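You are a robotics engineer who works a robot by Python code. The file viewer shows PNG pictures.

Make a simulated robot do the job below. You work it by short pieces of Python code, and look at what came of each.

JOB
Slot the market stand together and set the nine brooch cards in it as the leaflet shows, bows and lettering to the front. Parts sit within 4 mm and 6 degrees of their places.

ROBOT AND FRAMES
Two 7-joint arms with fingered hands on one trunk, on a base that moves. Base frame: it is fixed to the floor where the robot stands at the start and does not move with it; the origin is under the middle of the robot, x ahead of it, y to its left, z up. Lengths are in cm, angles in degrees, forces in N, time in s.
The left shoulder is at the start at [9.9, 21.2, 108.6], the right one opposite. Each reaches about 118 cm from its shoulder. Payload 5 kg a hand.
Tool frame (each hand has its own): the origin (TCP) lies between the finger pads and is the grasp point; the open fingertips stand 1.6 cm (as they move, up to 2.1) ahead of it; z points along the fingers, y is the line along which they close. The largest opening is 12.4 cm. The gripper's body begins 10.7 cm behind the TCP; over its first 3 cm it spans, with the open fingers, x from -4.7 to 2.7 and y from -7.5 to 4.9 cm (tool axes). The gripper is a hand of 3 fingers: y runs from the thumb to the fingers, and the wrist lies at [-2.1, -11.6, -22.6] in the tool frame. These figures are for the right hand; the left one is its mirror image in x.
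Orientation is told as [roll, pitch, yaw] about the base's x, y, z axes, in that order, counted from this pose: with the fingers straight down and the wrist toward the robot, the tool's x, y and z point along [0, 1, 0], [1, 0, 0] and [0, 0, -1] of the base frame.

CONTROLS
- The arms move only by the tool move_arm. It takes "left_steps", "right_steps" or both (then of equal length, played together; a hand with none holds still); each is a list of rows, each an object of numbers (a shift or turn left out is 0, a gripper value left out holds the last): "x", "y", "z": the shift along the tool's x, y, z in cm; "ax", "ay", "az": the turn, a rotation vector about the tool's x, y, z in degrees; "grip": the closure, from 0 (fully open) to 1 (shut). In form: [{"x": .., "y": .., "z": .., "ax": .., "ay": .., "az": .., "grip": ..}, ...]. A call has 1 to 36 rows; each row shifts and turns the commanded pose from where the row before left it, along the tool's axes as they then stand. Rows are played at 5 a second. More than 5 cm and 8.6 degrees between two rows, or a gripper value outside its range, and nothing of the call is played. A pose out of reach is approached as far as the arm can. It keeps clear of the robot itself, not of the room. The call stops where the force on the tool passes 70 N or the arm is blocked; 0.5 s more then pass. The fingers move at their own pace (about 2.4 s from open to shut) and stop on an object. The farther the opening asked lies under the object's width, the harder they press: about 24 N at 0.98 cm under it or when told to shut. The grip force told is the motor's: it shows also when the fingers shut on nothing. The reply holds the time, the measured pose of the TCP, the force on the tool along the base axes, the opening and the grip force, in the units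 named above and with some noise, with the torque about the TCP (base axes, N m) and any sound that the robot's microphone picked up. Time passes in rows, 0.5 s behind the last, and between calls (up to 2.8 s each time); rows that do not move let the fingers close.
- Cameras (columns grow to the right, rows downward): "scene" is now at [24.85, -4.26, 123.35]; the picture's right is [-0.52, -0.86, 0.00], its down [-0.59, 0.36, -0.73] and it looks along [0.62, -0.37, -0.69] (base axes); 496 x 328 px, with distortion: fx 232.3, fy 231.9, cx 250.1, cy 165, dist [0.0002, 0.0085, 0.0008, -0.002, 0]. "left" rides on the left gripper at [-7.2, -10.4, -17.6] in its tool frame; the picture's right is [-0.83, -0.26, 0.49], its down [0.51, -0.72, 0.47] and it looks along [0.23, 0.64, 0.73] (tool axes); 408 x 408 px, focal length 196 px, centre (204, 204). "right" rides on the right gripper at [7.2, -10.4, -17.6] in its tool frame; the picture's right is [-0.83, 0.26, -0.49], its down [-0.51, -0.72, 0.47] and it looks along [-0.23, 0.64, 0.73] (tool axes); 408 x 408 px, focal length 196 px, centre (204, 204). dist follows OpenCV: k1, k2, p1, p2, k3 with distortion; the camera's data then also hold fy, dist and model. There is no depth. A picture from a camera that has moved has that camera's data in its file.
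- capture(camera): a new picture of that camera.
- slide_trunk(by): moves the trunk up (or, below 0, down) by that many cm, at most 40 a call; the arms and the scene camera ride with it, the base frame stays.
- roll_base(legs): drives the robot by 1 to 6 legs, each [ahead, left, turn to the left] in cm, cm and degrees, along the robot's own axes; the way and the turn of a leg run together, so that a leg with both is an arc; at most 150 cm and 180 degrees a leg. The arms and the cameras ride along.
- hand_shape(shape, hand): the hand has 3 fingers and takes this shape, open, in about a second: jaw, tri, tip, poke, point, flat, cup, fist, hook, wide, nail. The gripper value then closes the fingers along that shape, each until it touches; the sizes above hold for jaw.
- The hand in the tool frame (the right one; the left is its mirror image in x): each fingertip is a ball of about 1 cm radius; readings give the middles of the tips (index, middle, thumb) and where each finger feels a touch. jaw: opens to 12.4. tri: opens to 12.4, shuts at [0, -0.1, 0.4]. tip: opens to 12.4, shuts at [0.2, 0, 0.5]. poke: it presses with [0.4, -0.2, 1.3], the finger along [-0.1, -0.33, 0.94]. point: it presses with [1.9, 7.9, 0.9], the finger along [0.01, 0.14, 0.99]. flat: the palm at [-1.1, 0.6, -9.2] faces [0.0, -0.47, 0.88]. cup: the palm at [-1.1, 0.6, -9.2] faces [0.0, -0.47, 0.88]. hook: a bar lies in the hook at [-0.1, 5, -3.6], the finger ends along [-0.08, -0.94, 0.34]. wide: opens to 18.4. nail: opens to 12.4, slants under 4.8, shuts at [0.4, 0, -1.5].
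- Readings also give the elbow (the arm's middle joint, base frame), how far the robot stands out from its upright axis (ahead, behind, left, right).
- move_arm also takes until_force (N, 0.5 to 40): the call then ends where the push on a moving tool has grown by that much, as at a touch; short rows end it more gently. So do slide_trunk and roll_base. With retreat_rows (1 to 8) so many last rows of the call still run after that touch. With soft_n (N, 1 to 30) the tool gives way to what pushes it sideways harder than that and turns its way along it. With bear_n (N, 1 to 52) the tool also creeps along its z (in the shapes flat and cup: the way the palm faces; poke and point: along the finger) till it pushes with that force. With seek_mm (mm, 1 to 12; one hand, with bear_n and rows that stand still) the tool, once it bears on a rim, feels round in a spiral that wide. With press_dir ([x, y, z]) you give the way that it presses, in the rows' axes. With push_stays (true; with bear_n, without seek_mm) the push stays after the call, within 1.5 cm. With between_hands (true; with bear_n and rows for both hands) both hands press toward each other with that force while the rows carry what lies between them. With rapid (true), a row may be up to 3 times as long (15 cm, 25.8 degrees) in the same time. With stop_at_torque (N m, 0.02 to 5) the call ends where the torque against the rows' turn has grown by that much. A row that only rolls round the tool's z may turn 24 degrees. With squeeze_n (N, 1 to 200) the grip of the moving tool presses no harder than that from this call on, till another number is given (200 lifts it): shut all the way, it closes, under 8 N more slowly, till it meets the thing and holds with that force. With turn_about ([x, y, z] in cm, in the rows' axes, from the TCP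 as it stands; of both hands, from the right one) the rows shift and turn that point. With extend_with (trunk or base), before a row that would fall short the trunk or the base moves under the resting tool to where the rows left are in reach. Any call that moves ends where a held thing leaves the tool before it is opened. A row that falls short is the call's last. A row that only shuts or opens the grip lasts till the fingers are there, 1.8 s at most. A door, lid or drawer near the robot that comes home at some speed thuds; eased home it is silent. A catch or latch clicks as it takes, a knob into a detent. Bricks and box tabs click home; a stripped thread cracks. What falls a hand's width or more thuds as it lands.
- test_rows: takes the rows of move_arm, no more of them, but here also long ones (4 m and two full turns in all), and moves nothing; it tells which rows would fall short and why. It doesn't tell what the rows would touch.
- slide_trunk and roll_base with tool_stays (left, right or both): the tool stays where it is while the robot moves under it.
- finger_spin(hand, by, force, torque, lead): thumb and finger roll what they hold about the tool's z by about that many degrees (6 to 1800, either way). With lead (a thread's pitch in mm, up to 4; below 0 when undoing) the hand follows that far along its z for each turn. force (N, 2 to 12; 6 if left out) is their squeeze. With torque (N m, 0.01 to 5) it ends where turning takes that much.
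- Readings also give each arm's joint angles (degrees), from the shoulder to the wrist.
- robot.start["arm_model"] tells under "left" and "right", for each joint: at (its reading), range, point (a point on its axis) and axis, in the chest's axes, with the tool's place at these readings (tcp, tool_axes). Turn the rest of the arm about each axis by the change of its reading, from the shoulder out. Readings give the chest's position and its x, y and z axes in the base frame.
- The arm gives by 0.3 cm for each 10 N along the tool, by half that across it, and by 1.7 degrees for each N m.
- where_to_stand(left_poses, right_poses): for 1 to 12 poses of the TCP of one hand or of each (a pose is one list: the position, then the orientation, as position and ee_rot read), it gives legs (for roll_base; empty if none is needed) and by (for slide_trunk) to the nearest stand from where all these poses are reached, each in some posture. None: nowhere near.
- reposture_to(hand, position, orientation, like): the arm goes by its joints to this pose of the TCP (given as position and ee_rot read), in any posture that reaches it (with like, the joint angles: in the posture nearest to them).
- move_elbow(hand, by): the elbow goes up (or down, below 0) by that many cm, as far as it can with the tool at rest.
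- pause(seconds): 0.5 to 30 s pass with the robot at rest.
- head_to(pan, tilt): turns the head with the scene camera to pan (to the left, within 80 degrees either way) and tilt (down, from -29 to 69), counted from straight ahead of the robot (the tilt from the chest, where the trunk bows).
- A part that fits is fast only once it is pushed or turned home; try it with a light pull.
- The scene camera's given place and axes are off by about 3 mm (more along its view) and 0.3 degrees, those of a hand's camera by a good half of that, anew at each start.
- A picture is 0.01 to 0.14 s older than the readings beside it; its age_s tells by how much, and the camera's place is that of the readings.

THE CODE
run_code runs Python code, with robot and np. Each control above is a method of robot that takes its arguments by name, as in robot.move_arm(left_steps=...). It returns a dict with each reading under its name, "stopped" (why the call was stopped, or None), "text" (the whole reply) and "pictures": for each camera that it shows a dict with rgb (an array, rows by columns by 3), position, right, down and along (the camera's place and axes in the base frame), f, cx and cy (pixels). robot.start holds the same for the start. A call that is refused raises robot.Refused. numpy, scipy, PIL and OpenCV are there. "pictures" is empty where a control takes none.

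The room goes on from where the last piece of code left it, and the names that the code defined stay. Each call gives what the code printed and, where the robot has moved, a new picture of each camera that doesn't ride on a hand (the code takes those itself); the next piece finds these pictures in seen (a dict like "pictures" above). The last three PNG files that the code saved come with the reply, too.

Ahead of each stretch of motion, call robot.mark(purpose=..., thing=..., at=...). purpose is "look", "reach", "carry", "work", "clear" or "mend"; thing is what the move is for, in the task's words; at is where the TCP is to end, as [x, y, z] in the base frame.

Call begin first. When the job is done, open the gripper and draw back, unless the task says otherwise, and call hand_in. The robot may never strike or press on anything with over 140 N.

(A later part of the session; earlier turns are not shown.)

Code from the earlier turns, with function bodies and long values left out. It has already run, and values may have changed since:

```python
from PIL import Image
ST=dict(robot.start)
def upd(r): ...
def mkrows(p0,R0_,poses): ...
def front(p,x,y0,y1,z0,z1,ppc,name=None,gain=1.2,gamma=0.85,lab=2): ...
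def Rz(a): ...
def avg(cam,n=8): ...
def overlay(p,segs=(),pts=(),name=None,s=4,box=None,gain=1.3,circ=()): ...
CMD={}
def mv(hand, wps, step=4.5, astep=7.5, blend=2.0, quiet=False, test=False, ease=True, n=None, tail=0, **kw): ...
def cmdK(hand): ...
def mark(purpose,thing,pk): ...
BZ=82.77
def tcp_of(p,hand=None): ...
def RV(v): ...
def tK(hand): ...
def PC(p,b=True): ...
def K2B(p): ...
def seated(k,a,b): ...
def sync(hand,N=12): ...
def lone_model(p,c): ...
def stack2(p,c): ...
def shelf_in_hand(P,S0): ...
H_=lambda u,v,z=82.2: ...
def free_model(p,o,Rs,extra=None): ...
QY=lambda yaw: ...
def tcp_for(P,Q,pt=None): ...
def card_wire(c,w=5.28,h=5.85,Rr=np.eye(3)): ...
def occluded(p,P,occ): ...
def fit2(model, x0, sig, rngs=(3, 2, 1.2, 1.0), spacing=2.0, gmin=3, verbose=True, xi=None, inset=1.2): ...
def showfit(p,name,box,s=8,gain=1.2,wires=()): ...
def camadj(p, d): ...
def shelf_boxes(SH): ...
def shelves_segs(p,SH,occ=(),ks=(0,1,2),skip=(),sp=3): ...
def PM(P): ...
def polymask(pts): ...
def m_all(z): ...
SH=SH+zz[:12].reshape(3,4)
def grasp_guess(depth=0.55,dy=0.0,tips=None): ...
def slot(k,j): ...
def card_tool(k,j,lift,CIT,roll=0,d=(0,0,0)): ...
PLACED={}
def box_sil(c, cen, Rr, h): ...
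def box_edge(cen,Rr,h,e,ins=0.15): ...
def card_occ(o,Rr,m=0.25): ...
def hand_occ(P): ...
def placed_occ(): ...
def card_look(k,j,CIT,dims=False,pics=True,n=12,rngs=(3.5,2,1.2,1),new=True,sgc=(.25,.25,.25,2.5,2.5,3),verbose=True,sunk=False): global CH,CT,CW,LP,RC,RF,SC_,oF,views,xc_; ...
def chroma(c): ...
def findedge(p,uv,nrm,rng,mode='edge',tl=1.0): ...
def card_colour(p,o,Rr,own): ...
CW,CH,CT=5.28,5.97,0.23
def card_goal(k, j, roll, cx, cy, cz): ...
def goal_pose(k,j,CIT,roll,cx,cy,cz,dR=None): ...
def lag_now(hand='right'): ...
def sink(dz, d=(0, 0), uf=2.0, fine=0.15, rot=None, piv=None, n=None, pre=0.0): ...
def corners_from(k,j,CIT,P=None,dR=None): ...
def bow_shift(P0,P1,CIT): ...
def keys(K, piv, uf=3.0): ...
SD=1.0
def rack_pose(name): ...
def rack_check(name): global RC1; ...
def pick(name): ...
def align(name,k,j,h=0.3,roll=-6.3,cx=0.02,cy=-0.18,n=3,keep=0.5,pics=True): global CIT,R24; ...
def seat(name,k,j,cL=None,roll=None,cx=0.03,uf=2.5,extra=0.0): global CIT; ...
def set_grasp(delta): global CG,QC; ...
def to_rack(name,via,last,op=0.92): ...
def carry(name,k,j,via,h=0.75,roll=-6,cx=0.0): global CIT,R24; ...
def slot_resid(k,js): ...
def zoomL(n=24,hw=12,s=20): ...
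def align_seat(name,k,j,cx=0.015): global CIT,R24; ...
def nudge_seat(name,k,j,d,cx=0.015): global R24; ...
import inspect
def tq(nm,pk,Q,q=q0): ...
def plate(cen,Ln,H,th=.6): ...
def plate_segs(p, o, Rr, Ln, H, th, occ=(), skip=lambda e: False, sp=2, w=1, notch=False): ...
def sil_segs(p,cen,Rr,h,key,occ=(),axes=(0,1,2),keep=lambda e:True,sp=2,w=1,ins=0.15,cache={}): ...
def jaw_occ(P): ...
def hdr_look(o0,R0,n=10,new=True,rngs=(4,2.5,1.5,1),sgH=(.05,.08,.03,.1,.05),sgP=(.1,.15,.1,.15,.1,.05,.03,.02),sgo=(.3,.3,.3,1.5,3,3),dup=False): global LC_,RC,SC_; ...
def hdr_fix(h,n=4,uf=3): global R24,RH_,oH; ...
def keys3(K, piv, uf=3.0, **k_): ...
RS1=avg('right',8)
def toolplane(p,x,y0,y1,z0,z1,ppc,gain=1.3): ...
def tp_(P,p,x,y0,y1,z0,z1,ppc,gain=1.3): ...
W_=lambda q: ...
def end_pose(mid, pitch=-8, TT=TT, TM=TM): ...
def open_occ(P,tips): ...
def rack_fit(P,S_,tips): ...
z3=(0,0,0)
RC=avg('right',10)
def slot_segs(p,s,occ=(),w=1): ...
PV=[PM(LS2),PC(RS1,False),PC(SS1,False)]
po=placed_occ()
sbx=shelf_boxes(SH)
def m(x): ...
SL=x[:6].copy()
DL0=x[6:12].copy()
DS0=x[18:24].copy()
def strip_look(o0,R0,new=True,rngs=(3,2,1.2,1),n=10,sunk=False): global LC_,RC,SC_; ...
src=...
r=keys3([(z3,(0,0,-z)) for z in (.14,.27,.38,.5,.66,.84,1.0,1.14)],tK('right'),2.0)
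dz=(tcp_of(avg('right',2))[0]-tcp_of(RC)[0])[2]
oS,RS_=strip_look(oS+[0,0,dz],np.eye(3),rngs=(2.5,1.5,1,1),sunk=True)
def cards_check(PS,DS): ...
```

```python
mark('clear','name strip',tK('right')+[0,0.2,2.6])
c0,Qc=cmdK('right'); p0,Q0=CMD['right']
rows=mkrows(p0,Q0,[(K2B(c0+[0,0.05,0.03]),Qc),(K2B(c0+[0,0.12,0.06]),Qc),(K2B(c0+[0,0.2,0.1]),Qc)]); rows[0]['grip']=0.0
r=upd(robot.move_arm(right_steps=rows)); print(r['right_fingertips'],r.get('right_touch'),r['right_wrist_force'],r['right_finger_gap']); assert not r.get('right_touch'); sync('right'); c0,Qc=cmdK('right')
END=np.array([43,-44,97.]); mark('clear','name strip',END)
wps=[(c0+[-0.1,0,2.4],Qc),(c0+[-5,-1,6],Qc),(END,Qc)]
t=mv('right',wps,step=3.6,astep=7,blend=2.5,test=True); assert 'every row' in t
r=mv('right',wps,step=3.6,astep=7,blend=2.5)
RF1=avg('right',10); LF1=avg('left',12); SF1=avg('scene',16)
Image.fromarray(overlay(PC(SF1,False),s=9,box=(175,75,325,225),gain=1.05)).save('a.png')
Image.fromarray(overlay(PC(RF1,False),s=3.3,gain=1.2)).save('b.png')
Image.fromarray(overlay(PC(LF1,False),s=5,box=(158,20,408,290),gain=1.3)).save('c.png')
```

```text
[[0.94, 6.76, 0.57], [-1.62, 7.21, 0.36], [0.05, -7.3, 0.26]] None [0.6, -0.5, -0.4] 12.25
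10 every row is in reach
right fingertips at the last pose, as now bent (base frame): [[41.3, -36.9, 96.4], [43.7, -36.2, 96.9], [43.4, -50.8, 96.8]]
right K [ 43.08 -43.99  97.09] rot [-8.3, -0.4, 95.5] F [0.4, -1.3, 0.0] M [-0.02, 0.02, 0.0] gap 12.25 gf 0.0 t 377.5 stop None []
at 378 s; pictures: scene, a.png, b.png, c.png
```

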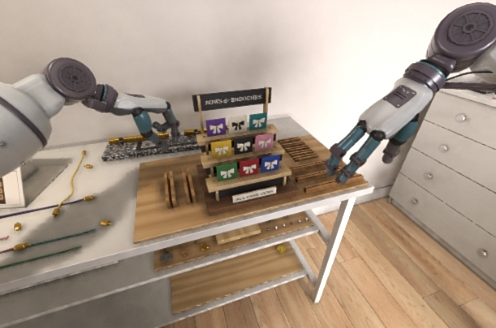

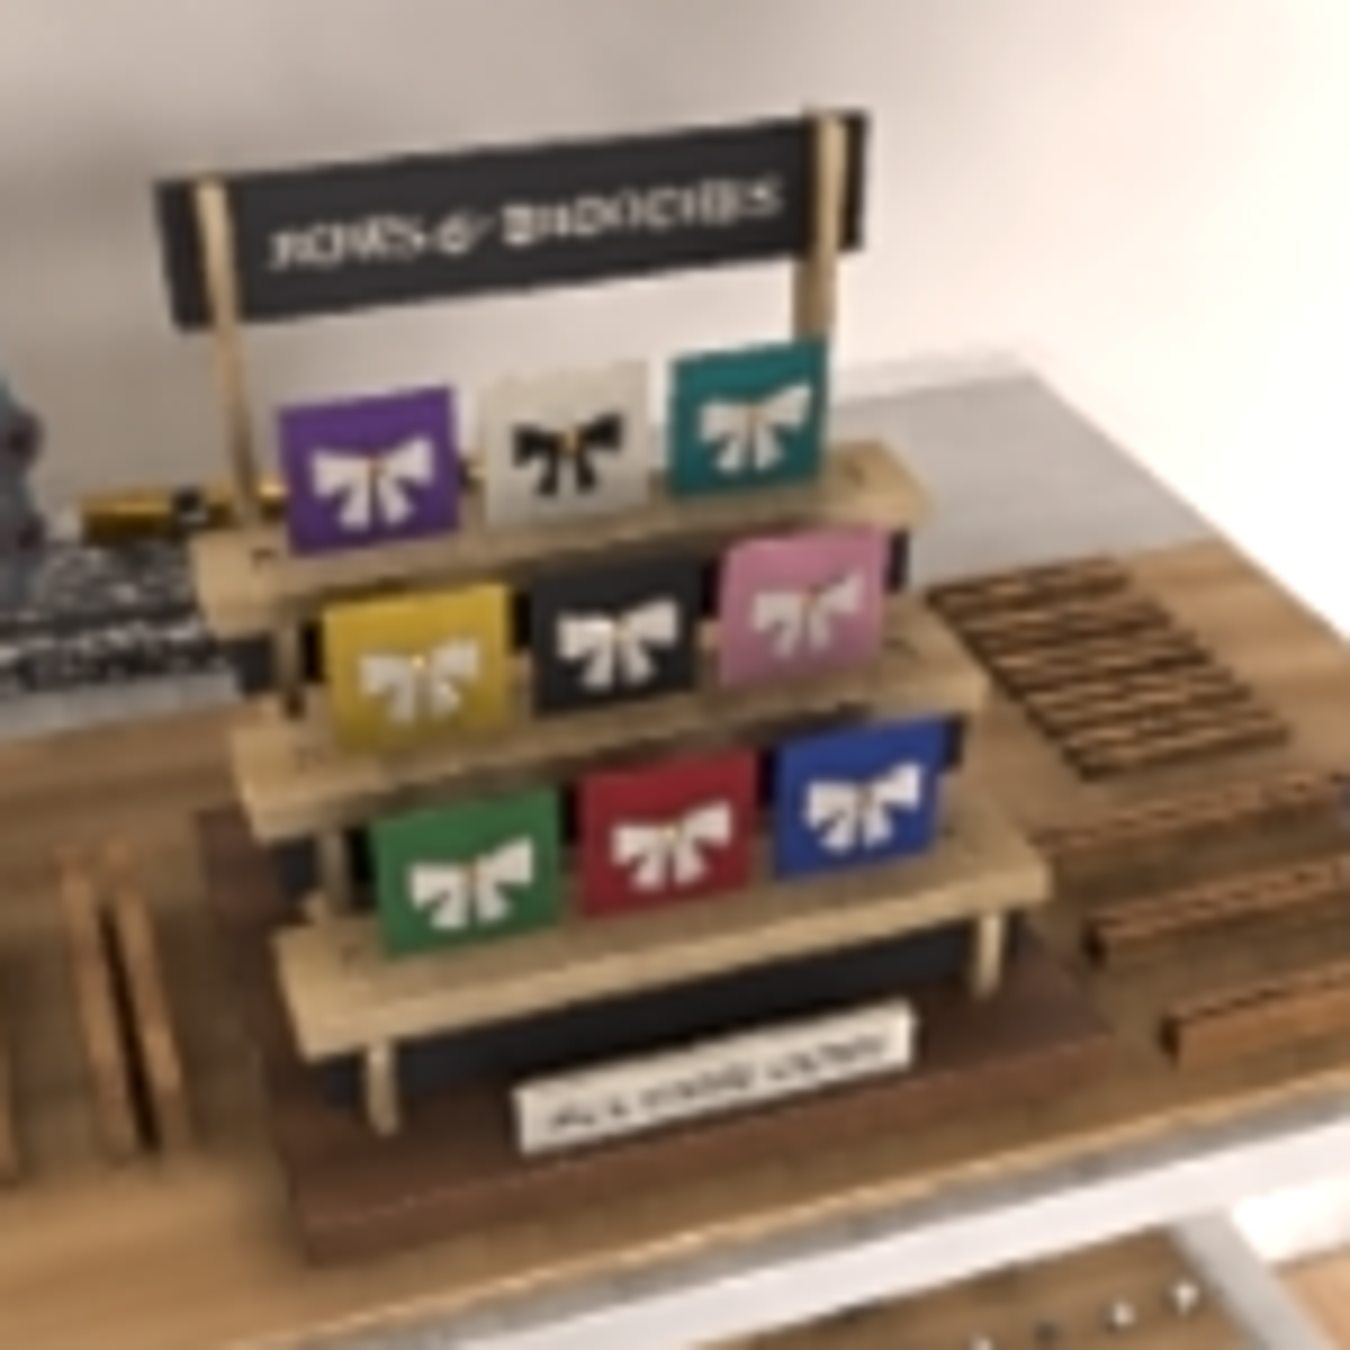

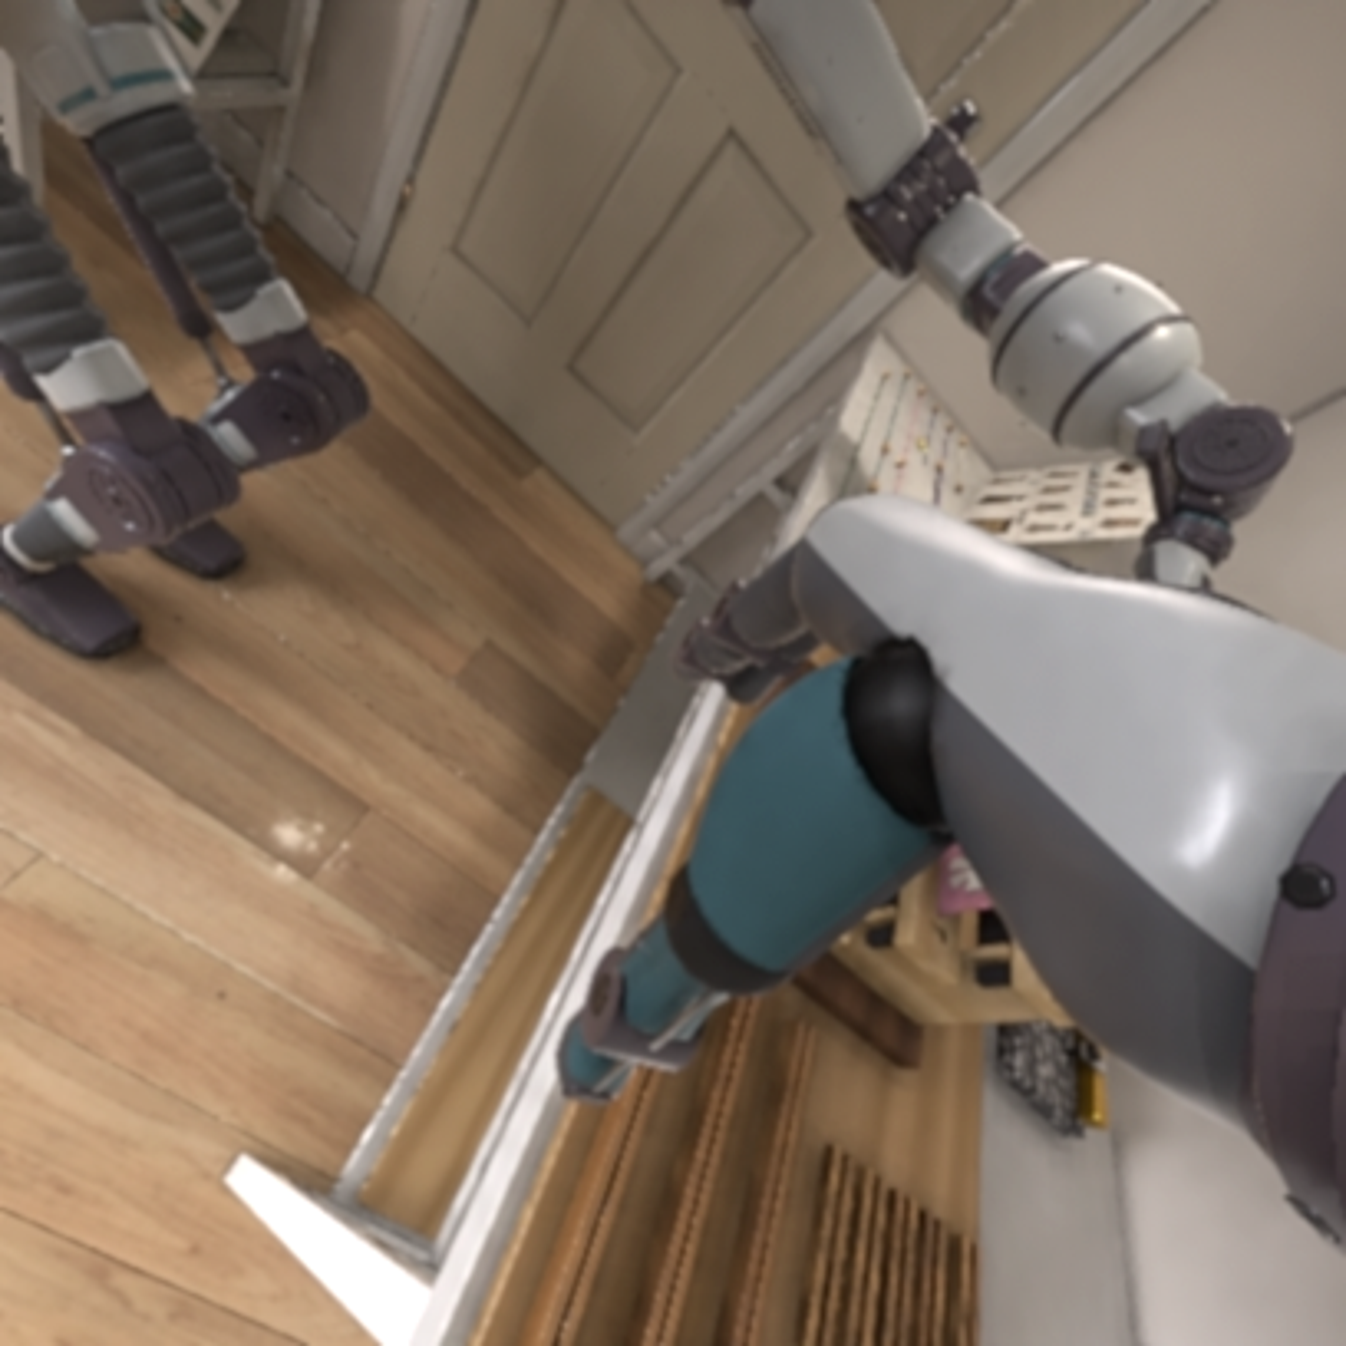

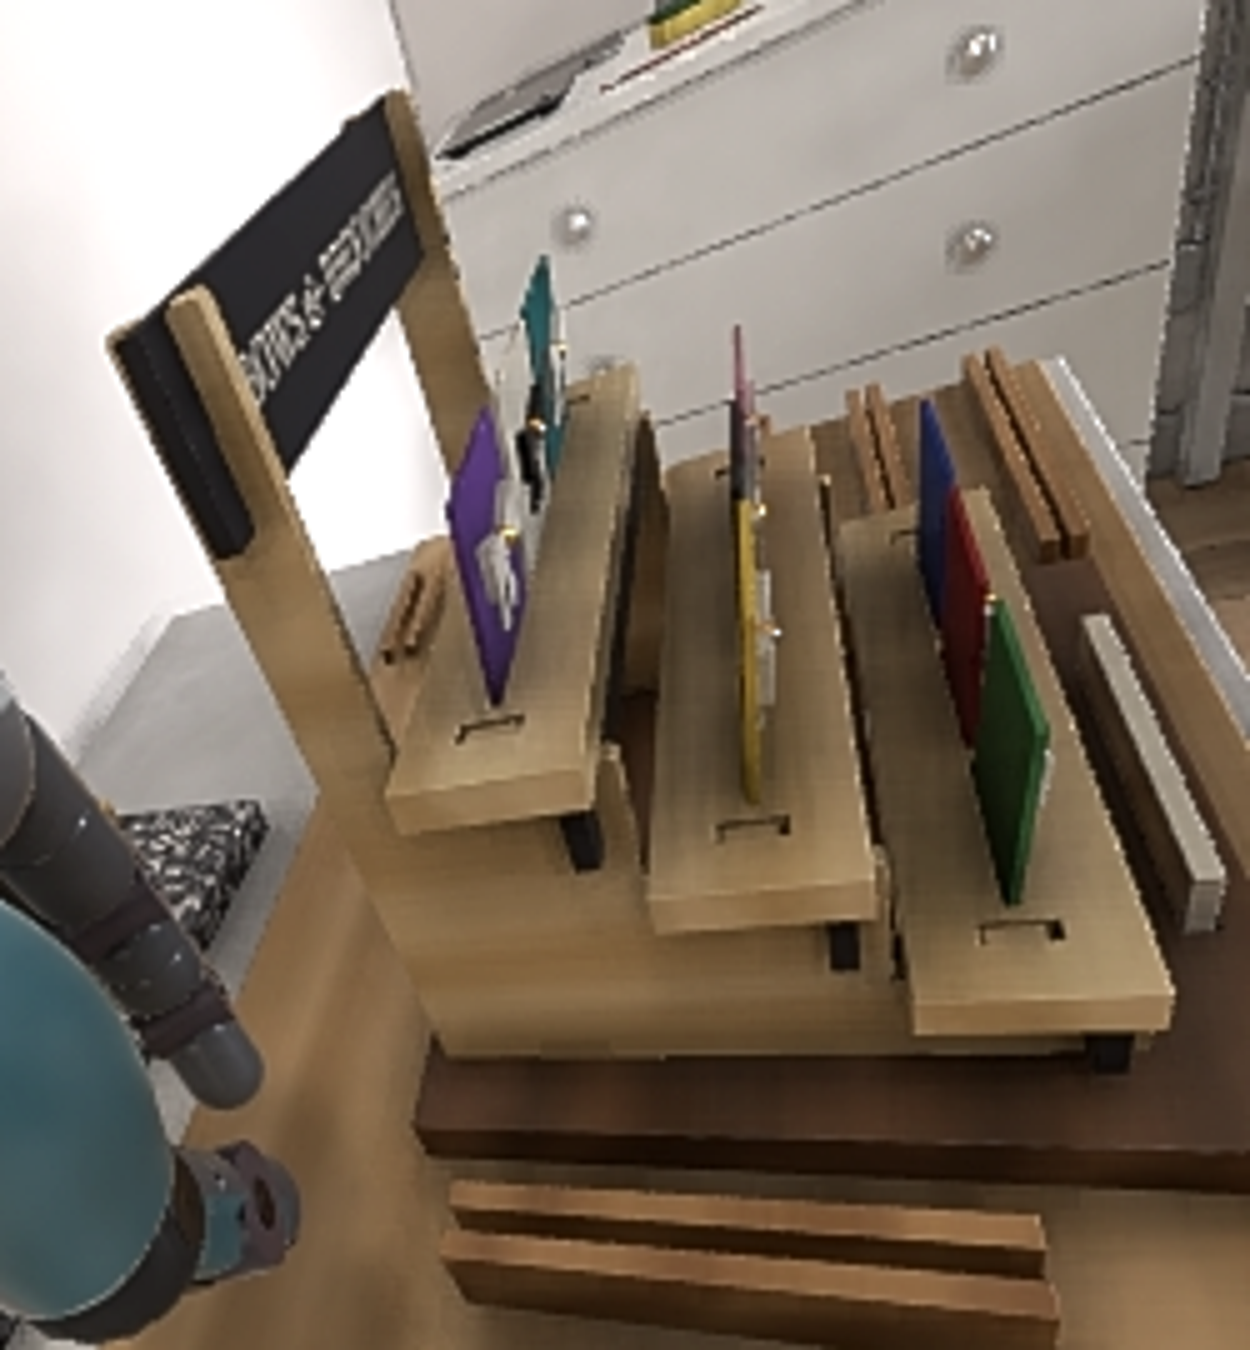

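```python
PF=[PM(LF1),PC(SF1,False)]; bb=[('box',np.array([60,-24.7,BZ-1]),np.eye(3),np.array([6,13,1.]))]; sil_segs.E={}
pb=[('box',np.array([73.95,yy,101.]),np.eye(3),np.array([1.1,.35,4.5])) for yy in (-15.25,-34.3)]
def m(x):
    S=[]
    for i,p0 in enumerate(PF):
        p=camadj(p0,x[12+6*i:18+6*i]); S+=shelves_segs(p,SH,po,skip=list(PLACED.values()))
        Rr=RV(x[3:6]); S+=sil_segs(p,np.array([SL[0],SL[1],BZ+.5])+x[:3],Rr,np.array([.305,6,1.3]),(i,'s'),occ=bb+sbx,ins=.1,sp=1.5)
        S+=sil_segs(p,np.array([73.95,-24.77,103.25])+x[6:9],RV(x[9:12]),np.array([.3,10.92,2.15]),(i,'h'),occ=pb,ins=.2,sp=2)
    return S
x=fit2(m,np.r_[np.zeros(12),DL0,DS0],np.r_[[.1,.1,.3,2,4,1]*2,[.08]*3,[.12]*3,[.1]*3,[.15]*3],rngs=(2.5,1.5,1),verbose=False)
print('mad',np.median(np.abs(fit2.e)).round(2),'strip off',x[:3].round(2),x[3:6].round(1),'header off',x[6:9].round(2),x[9:12].round(1),'cams',x[12:].round(2))
o_=cards_check(PF+[PC(RS1,False)],[x[12:18],x[18:24],np.array([-0.05,0.15,-0.06,0.01,0.08,-0.19])])
sync('left'); cl,Ql=cmdK('left'); print(cl.round(1),ST['left_joint angles'])
LE_=np.array([50,13,101.]); wl=[(cl+[-5,6,3],Ql),(cl+[-12,11,5.5],Ql,0.0),(LE_,Ql,0.0)]
t=mv('left',wl,step=3.4,astep=7,blend=3,test=True)
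p=PC(RF1,False); Image.fromarray(overlay(p,s=12,box=(285,125,360,180),gain=1.1)).save('a.png')
```

```text
mad 0.11 strip off [ 0.05 -0.01  0.  ] [ 0.1 -0.4 -0.4] header off [ 0.01  0.03 -0.06] [-0.1  0.2 -0.4] cams [-0.01 -0.   -0.15 -0.03  0.26 -0.13  0.11 -0.1  -0.04 -0.08  0.14 -0.22]
teal    (2, 2) n 115 mad 0.19 dx,dy,depth [-0.04  0.08  1.  ] roll,lean,yaw [-0.3 -4.5  1.2]
cream   (2, 1) n 92 mad 0.15 dx,dy,depth [-0.01  0.01  0.96] roll,lean,yaw [-1.  -4.7 -0. ]
purple  (2, 0) n 100 mad 0.14 dx,dy,depth [0.06 0.05 1.11] roll,lean,yaw [ 0.1 -3.9  1.8]
pink    (1, 2) n 98 mad 0.21 dx,dy,depth [-0.01  0.02  0.88] roll,lean,yaw [-0.9 -4.5 -0.2]
black   (1, 1) n 56 mad 0.2 dx,dy,depth [ 0.04 -0.    0.6 ] roll,lean,yaw [ 0.6  0.3 -0.4]
yellow  (1, 0) n 99 mad 0.22 dx,dy,depth [0.13 0.04 1.07] roll,lean,yaw [-0.  -4.2  2.1]
blue    (0, 2) n 79 mad 0.2 dx,dy,depth [-0.02  0.08  0.99] roll,lean,yaw [-0.8 -1.4 -0.1]
red     (0, 1) n 73 mad 0.15 dx,dy,depth [-0.    0.06  0.99] roll,lean,yaw [-0.5 -1.4 -0.3]
green   (0, 0) n 88 mad 0.12 dx,dy,depth [ 0.01 -0.    1.44] roll,lean,yaw [-1.3 -2.2  0.2]
[75.5 -5.8 92.3] [113.8, 31.2, -66.6, 79.9, 97.7, -58.0, -17.5]
11 every row is in reach
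left fingertips at the last pose, as now bent (base frame): [[51.6, 11.7, 101.0], [52.0, 15.8, 106.3], [50.2, 14.7, 100.4]]
at 378 s; pictures: scene, a.png
```

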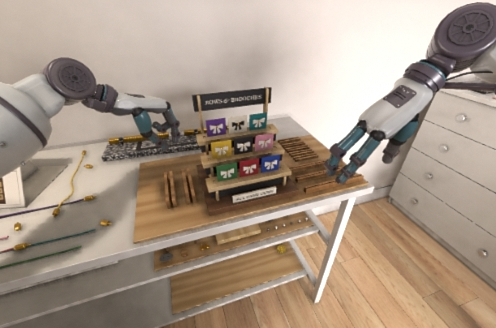

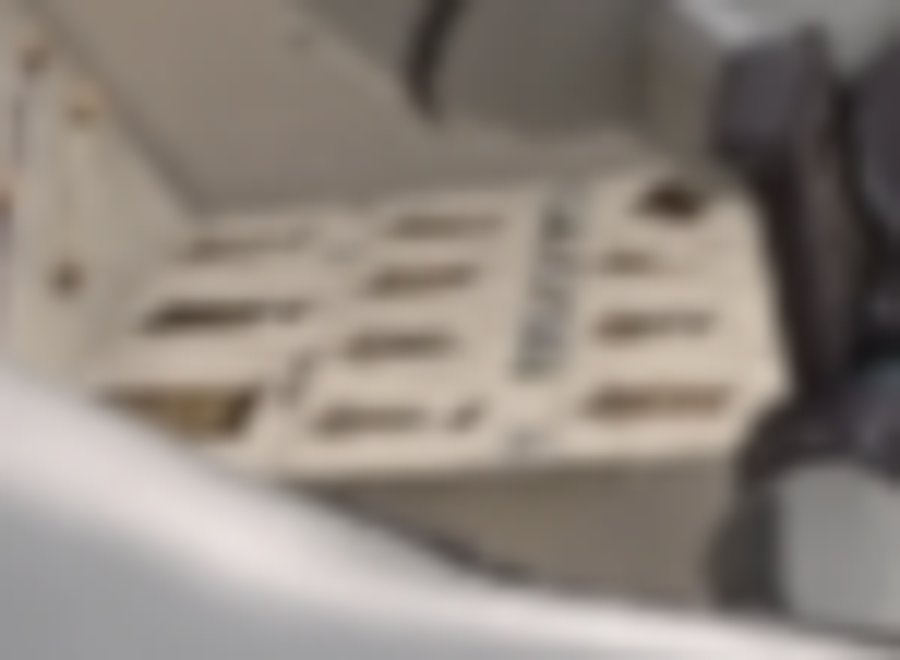

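```python
robot.mark(purpose='clear',thing='market stand',at=K2B(LE_).round(1).tolist())
r=mv('left',wl,step=3.4,astep=7,blend=3); print(r['left_finger_gap'],r['right_finger_gap'])
SF2=avg('scene',20); LF2=avg('left',12); ps=camadj(PC(SF2,False),x[18:24])
Image.fromarray(np.vstack([front(ps,x_,-37,-12.5,z0,z0+7,55,gain=1.25,gamma=0.7,lab=1) for x_,z0 in ((70.1,94),(65.1,90),(60.2,86))])).save('a.png')
Image.fromarray(overlay(PC(LF2,False),s=3.4,gain=1.25)).save('b.png')
```

```text
left K [ 50.05  13.06 101.03] rot [-7.7, -13.3, -60.3] F [0.5, 0.9, -0.6] M [-0.03, 0.04, 0.01] gap 11.92 gf 0.1 t 380.2 stop None []
11.92 12.25
at 380 s; pictures: scene, a.png, b.png
```

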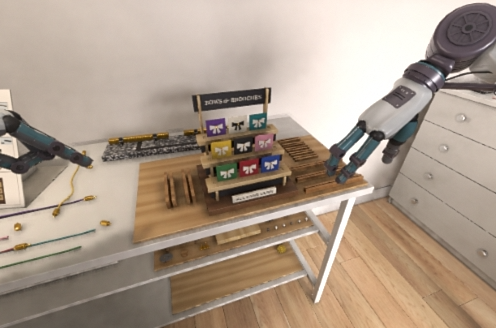

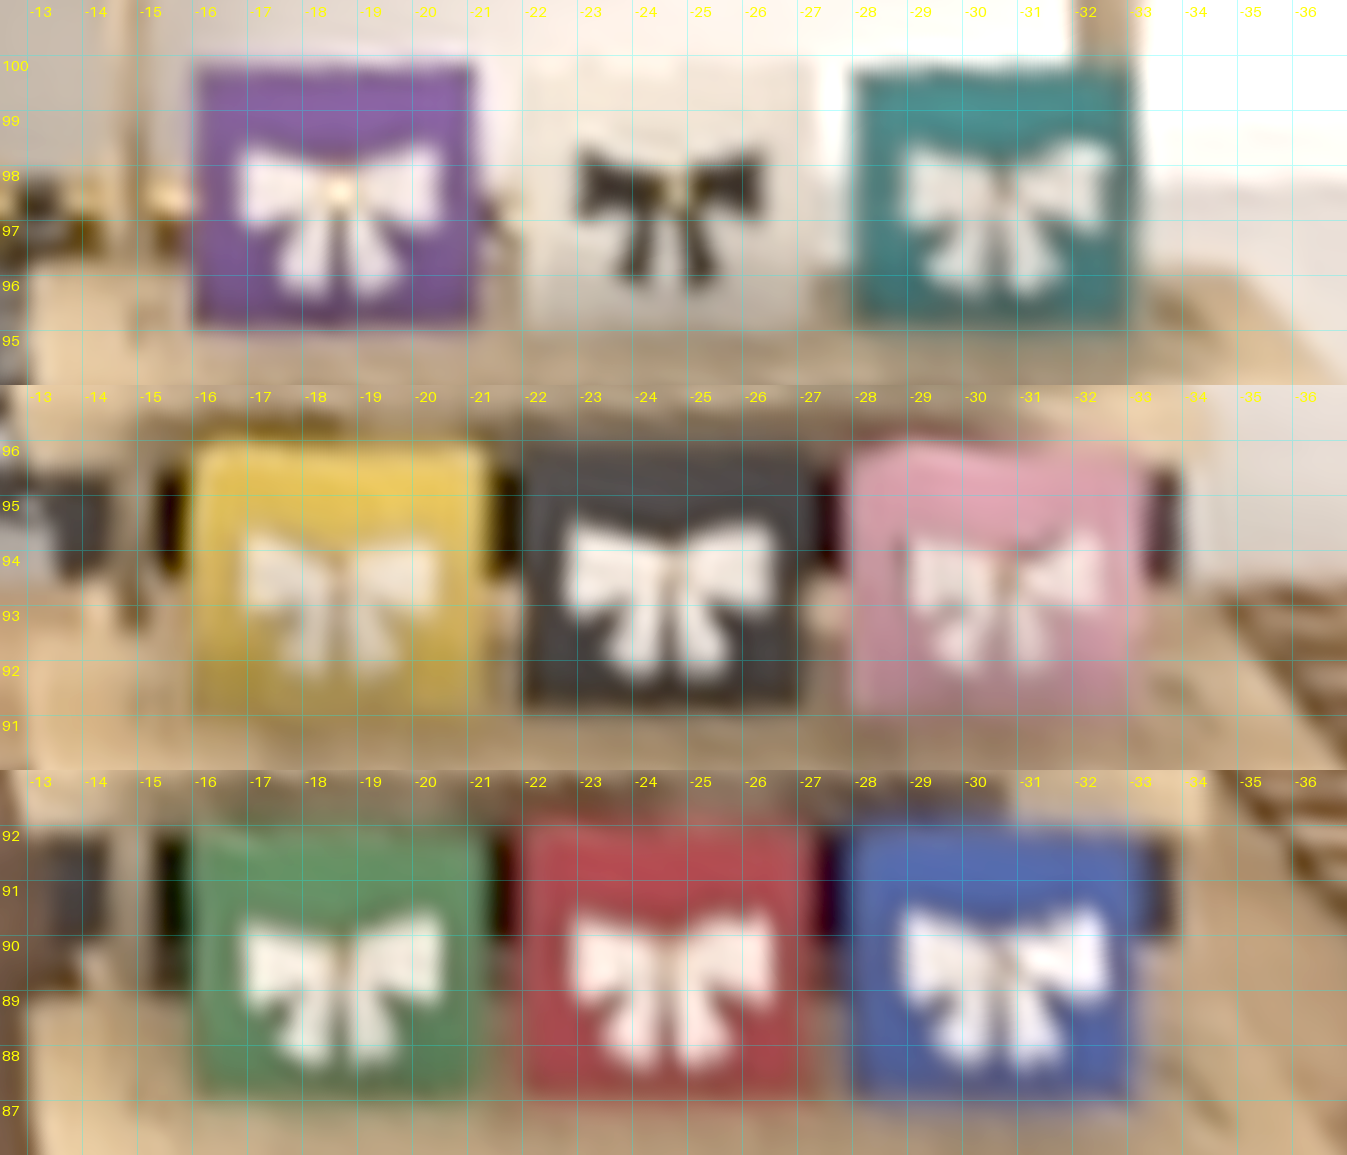

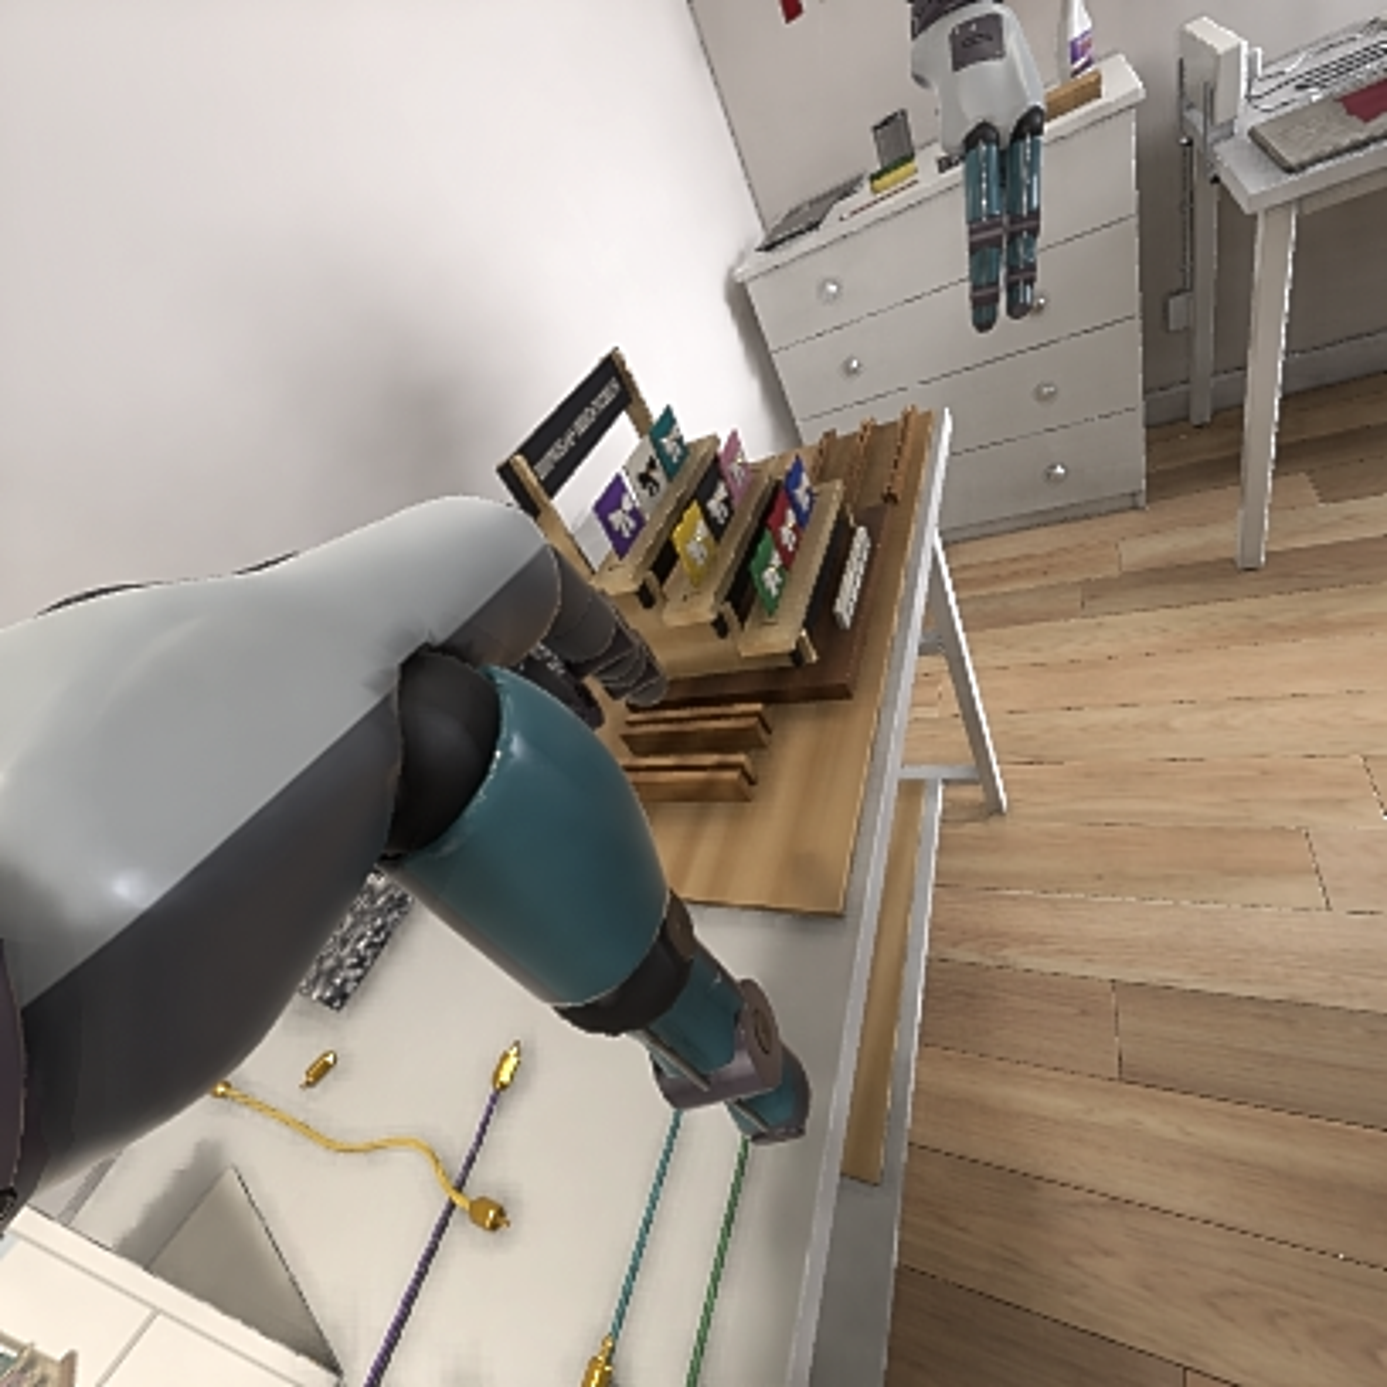

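Request:
hand_in()

```text
Handed in.
```

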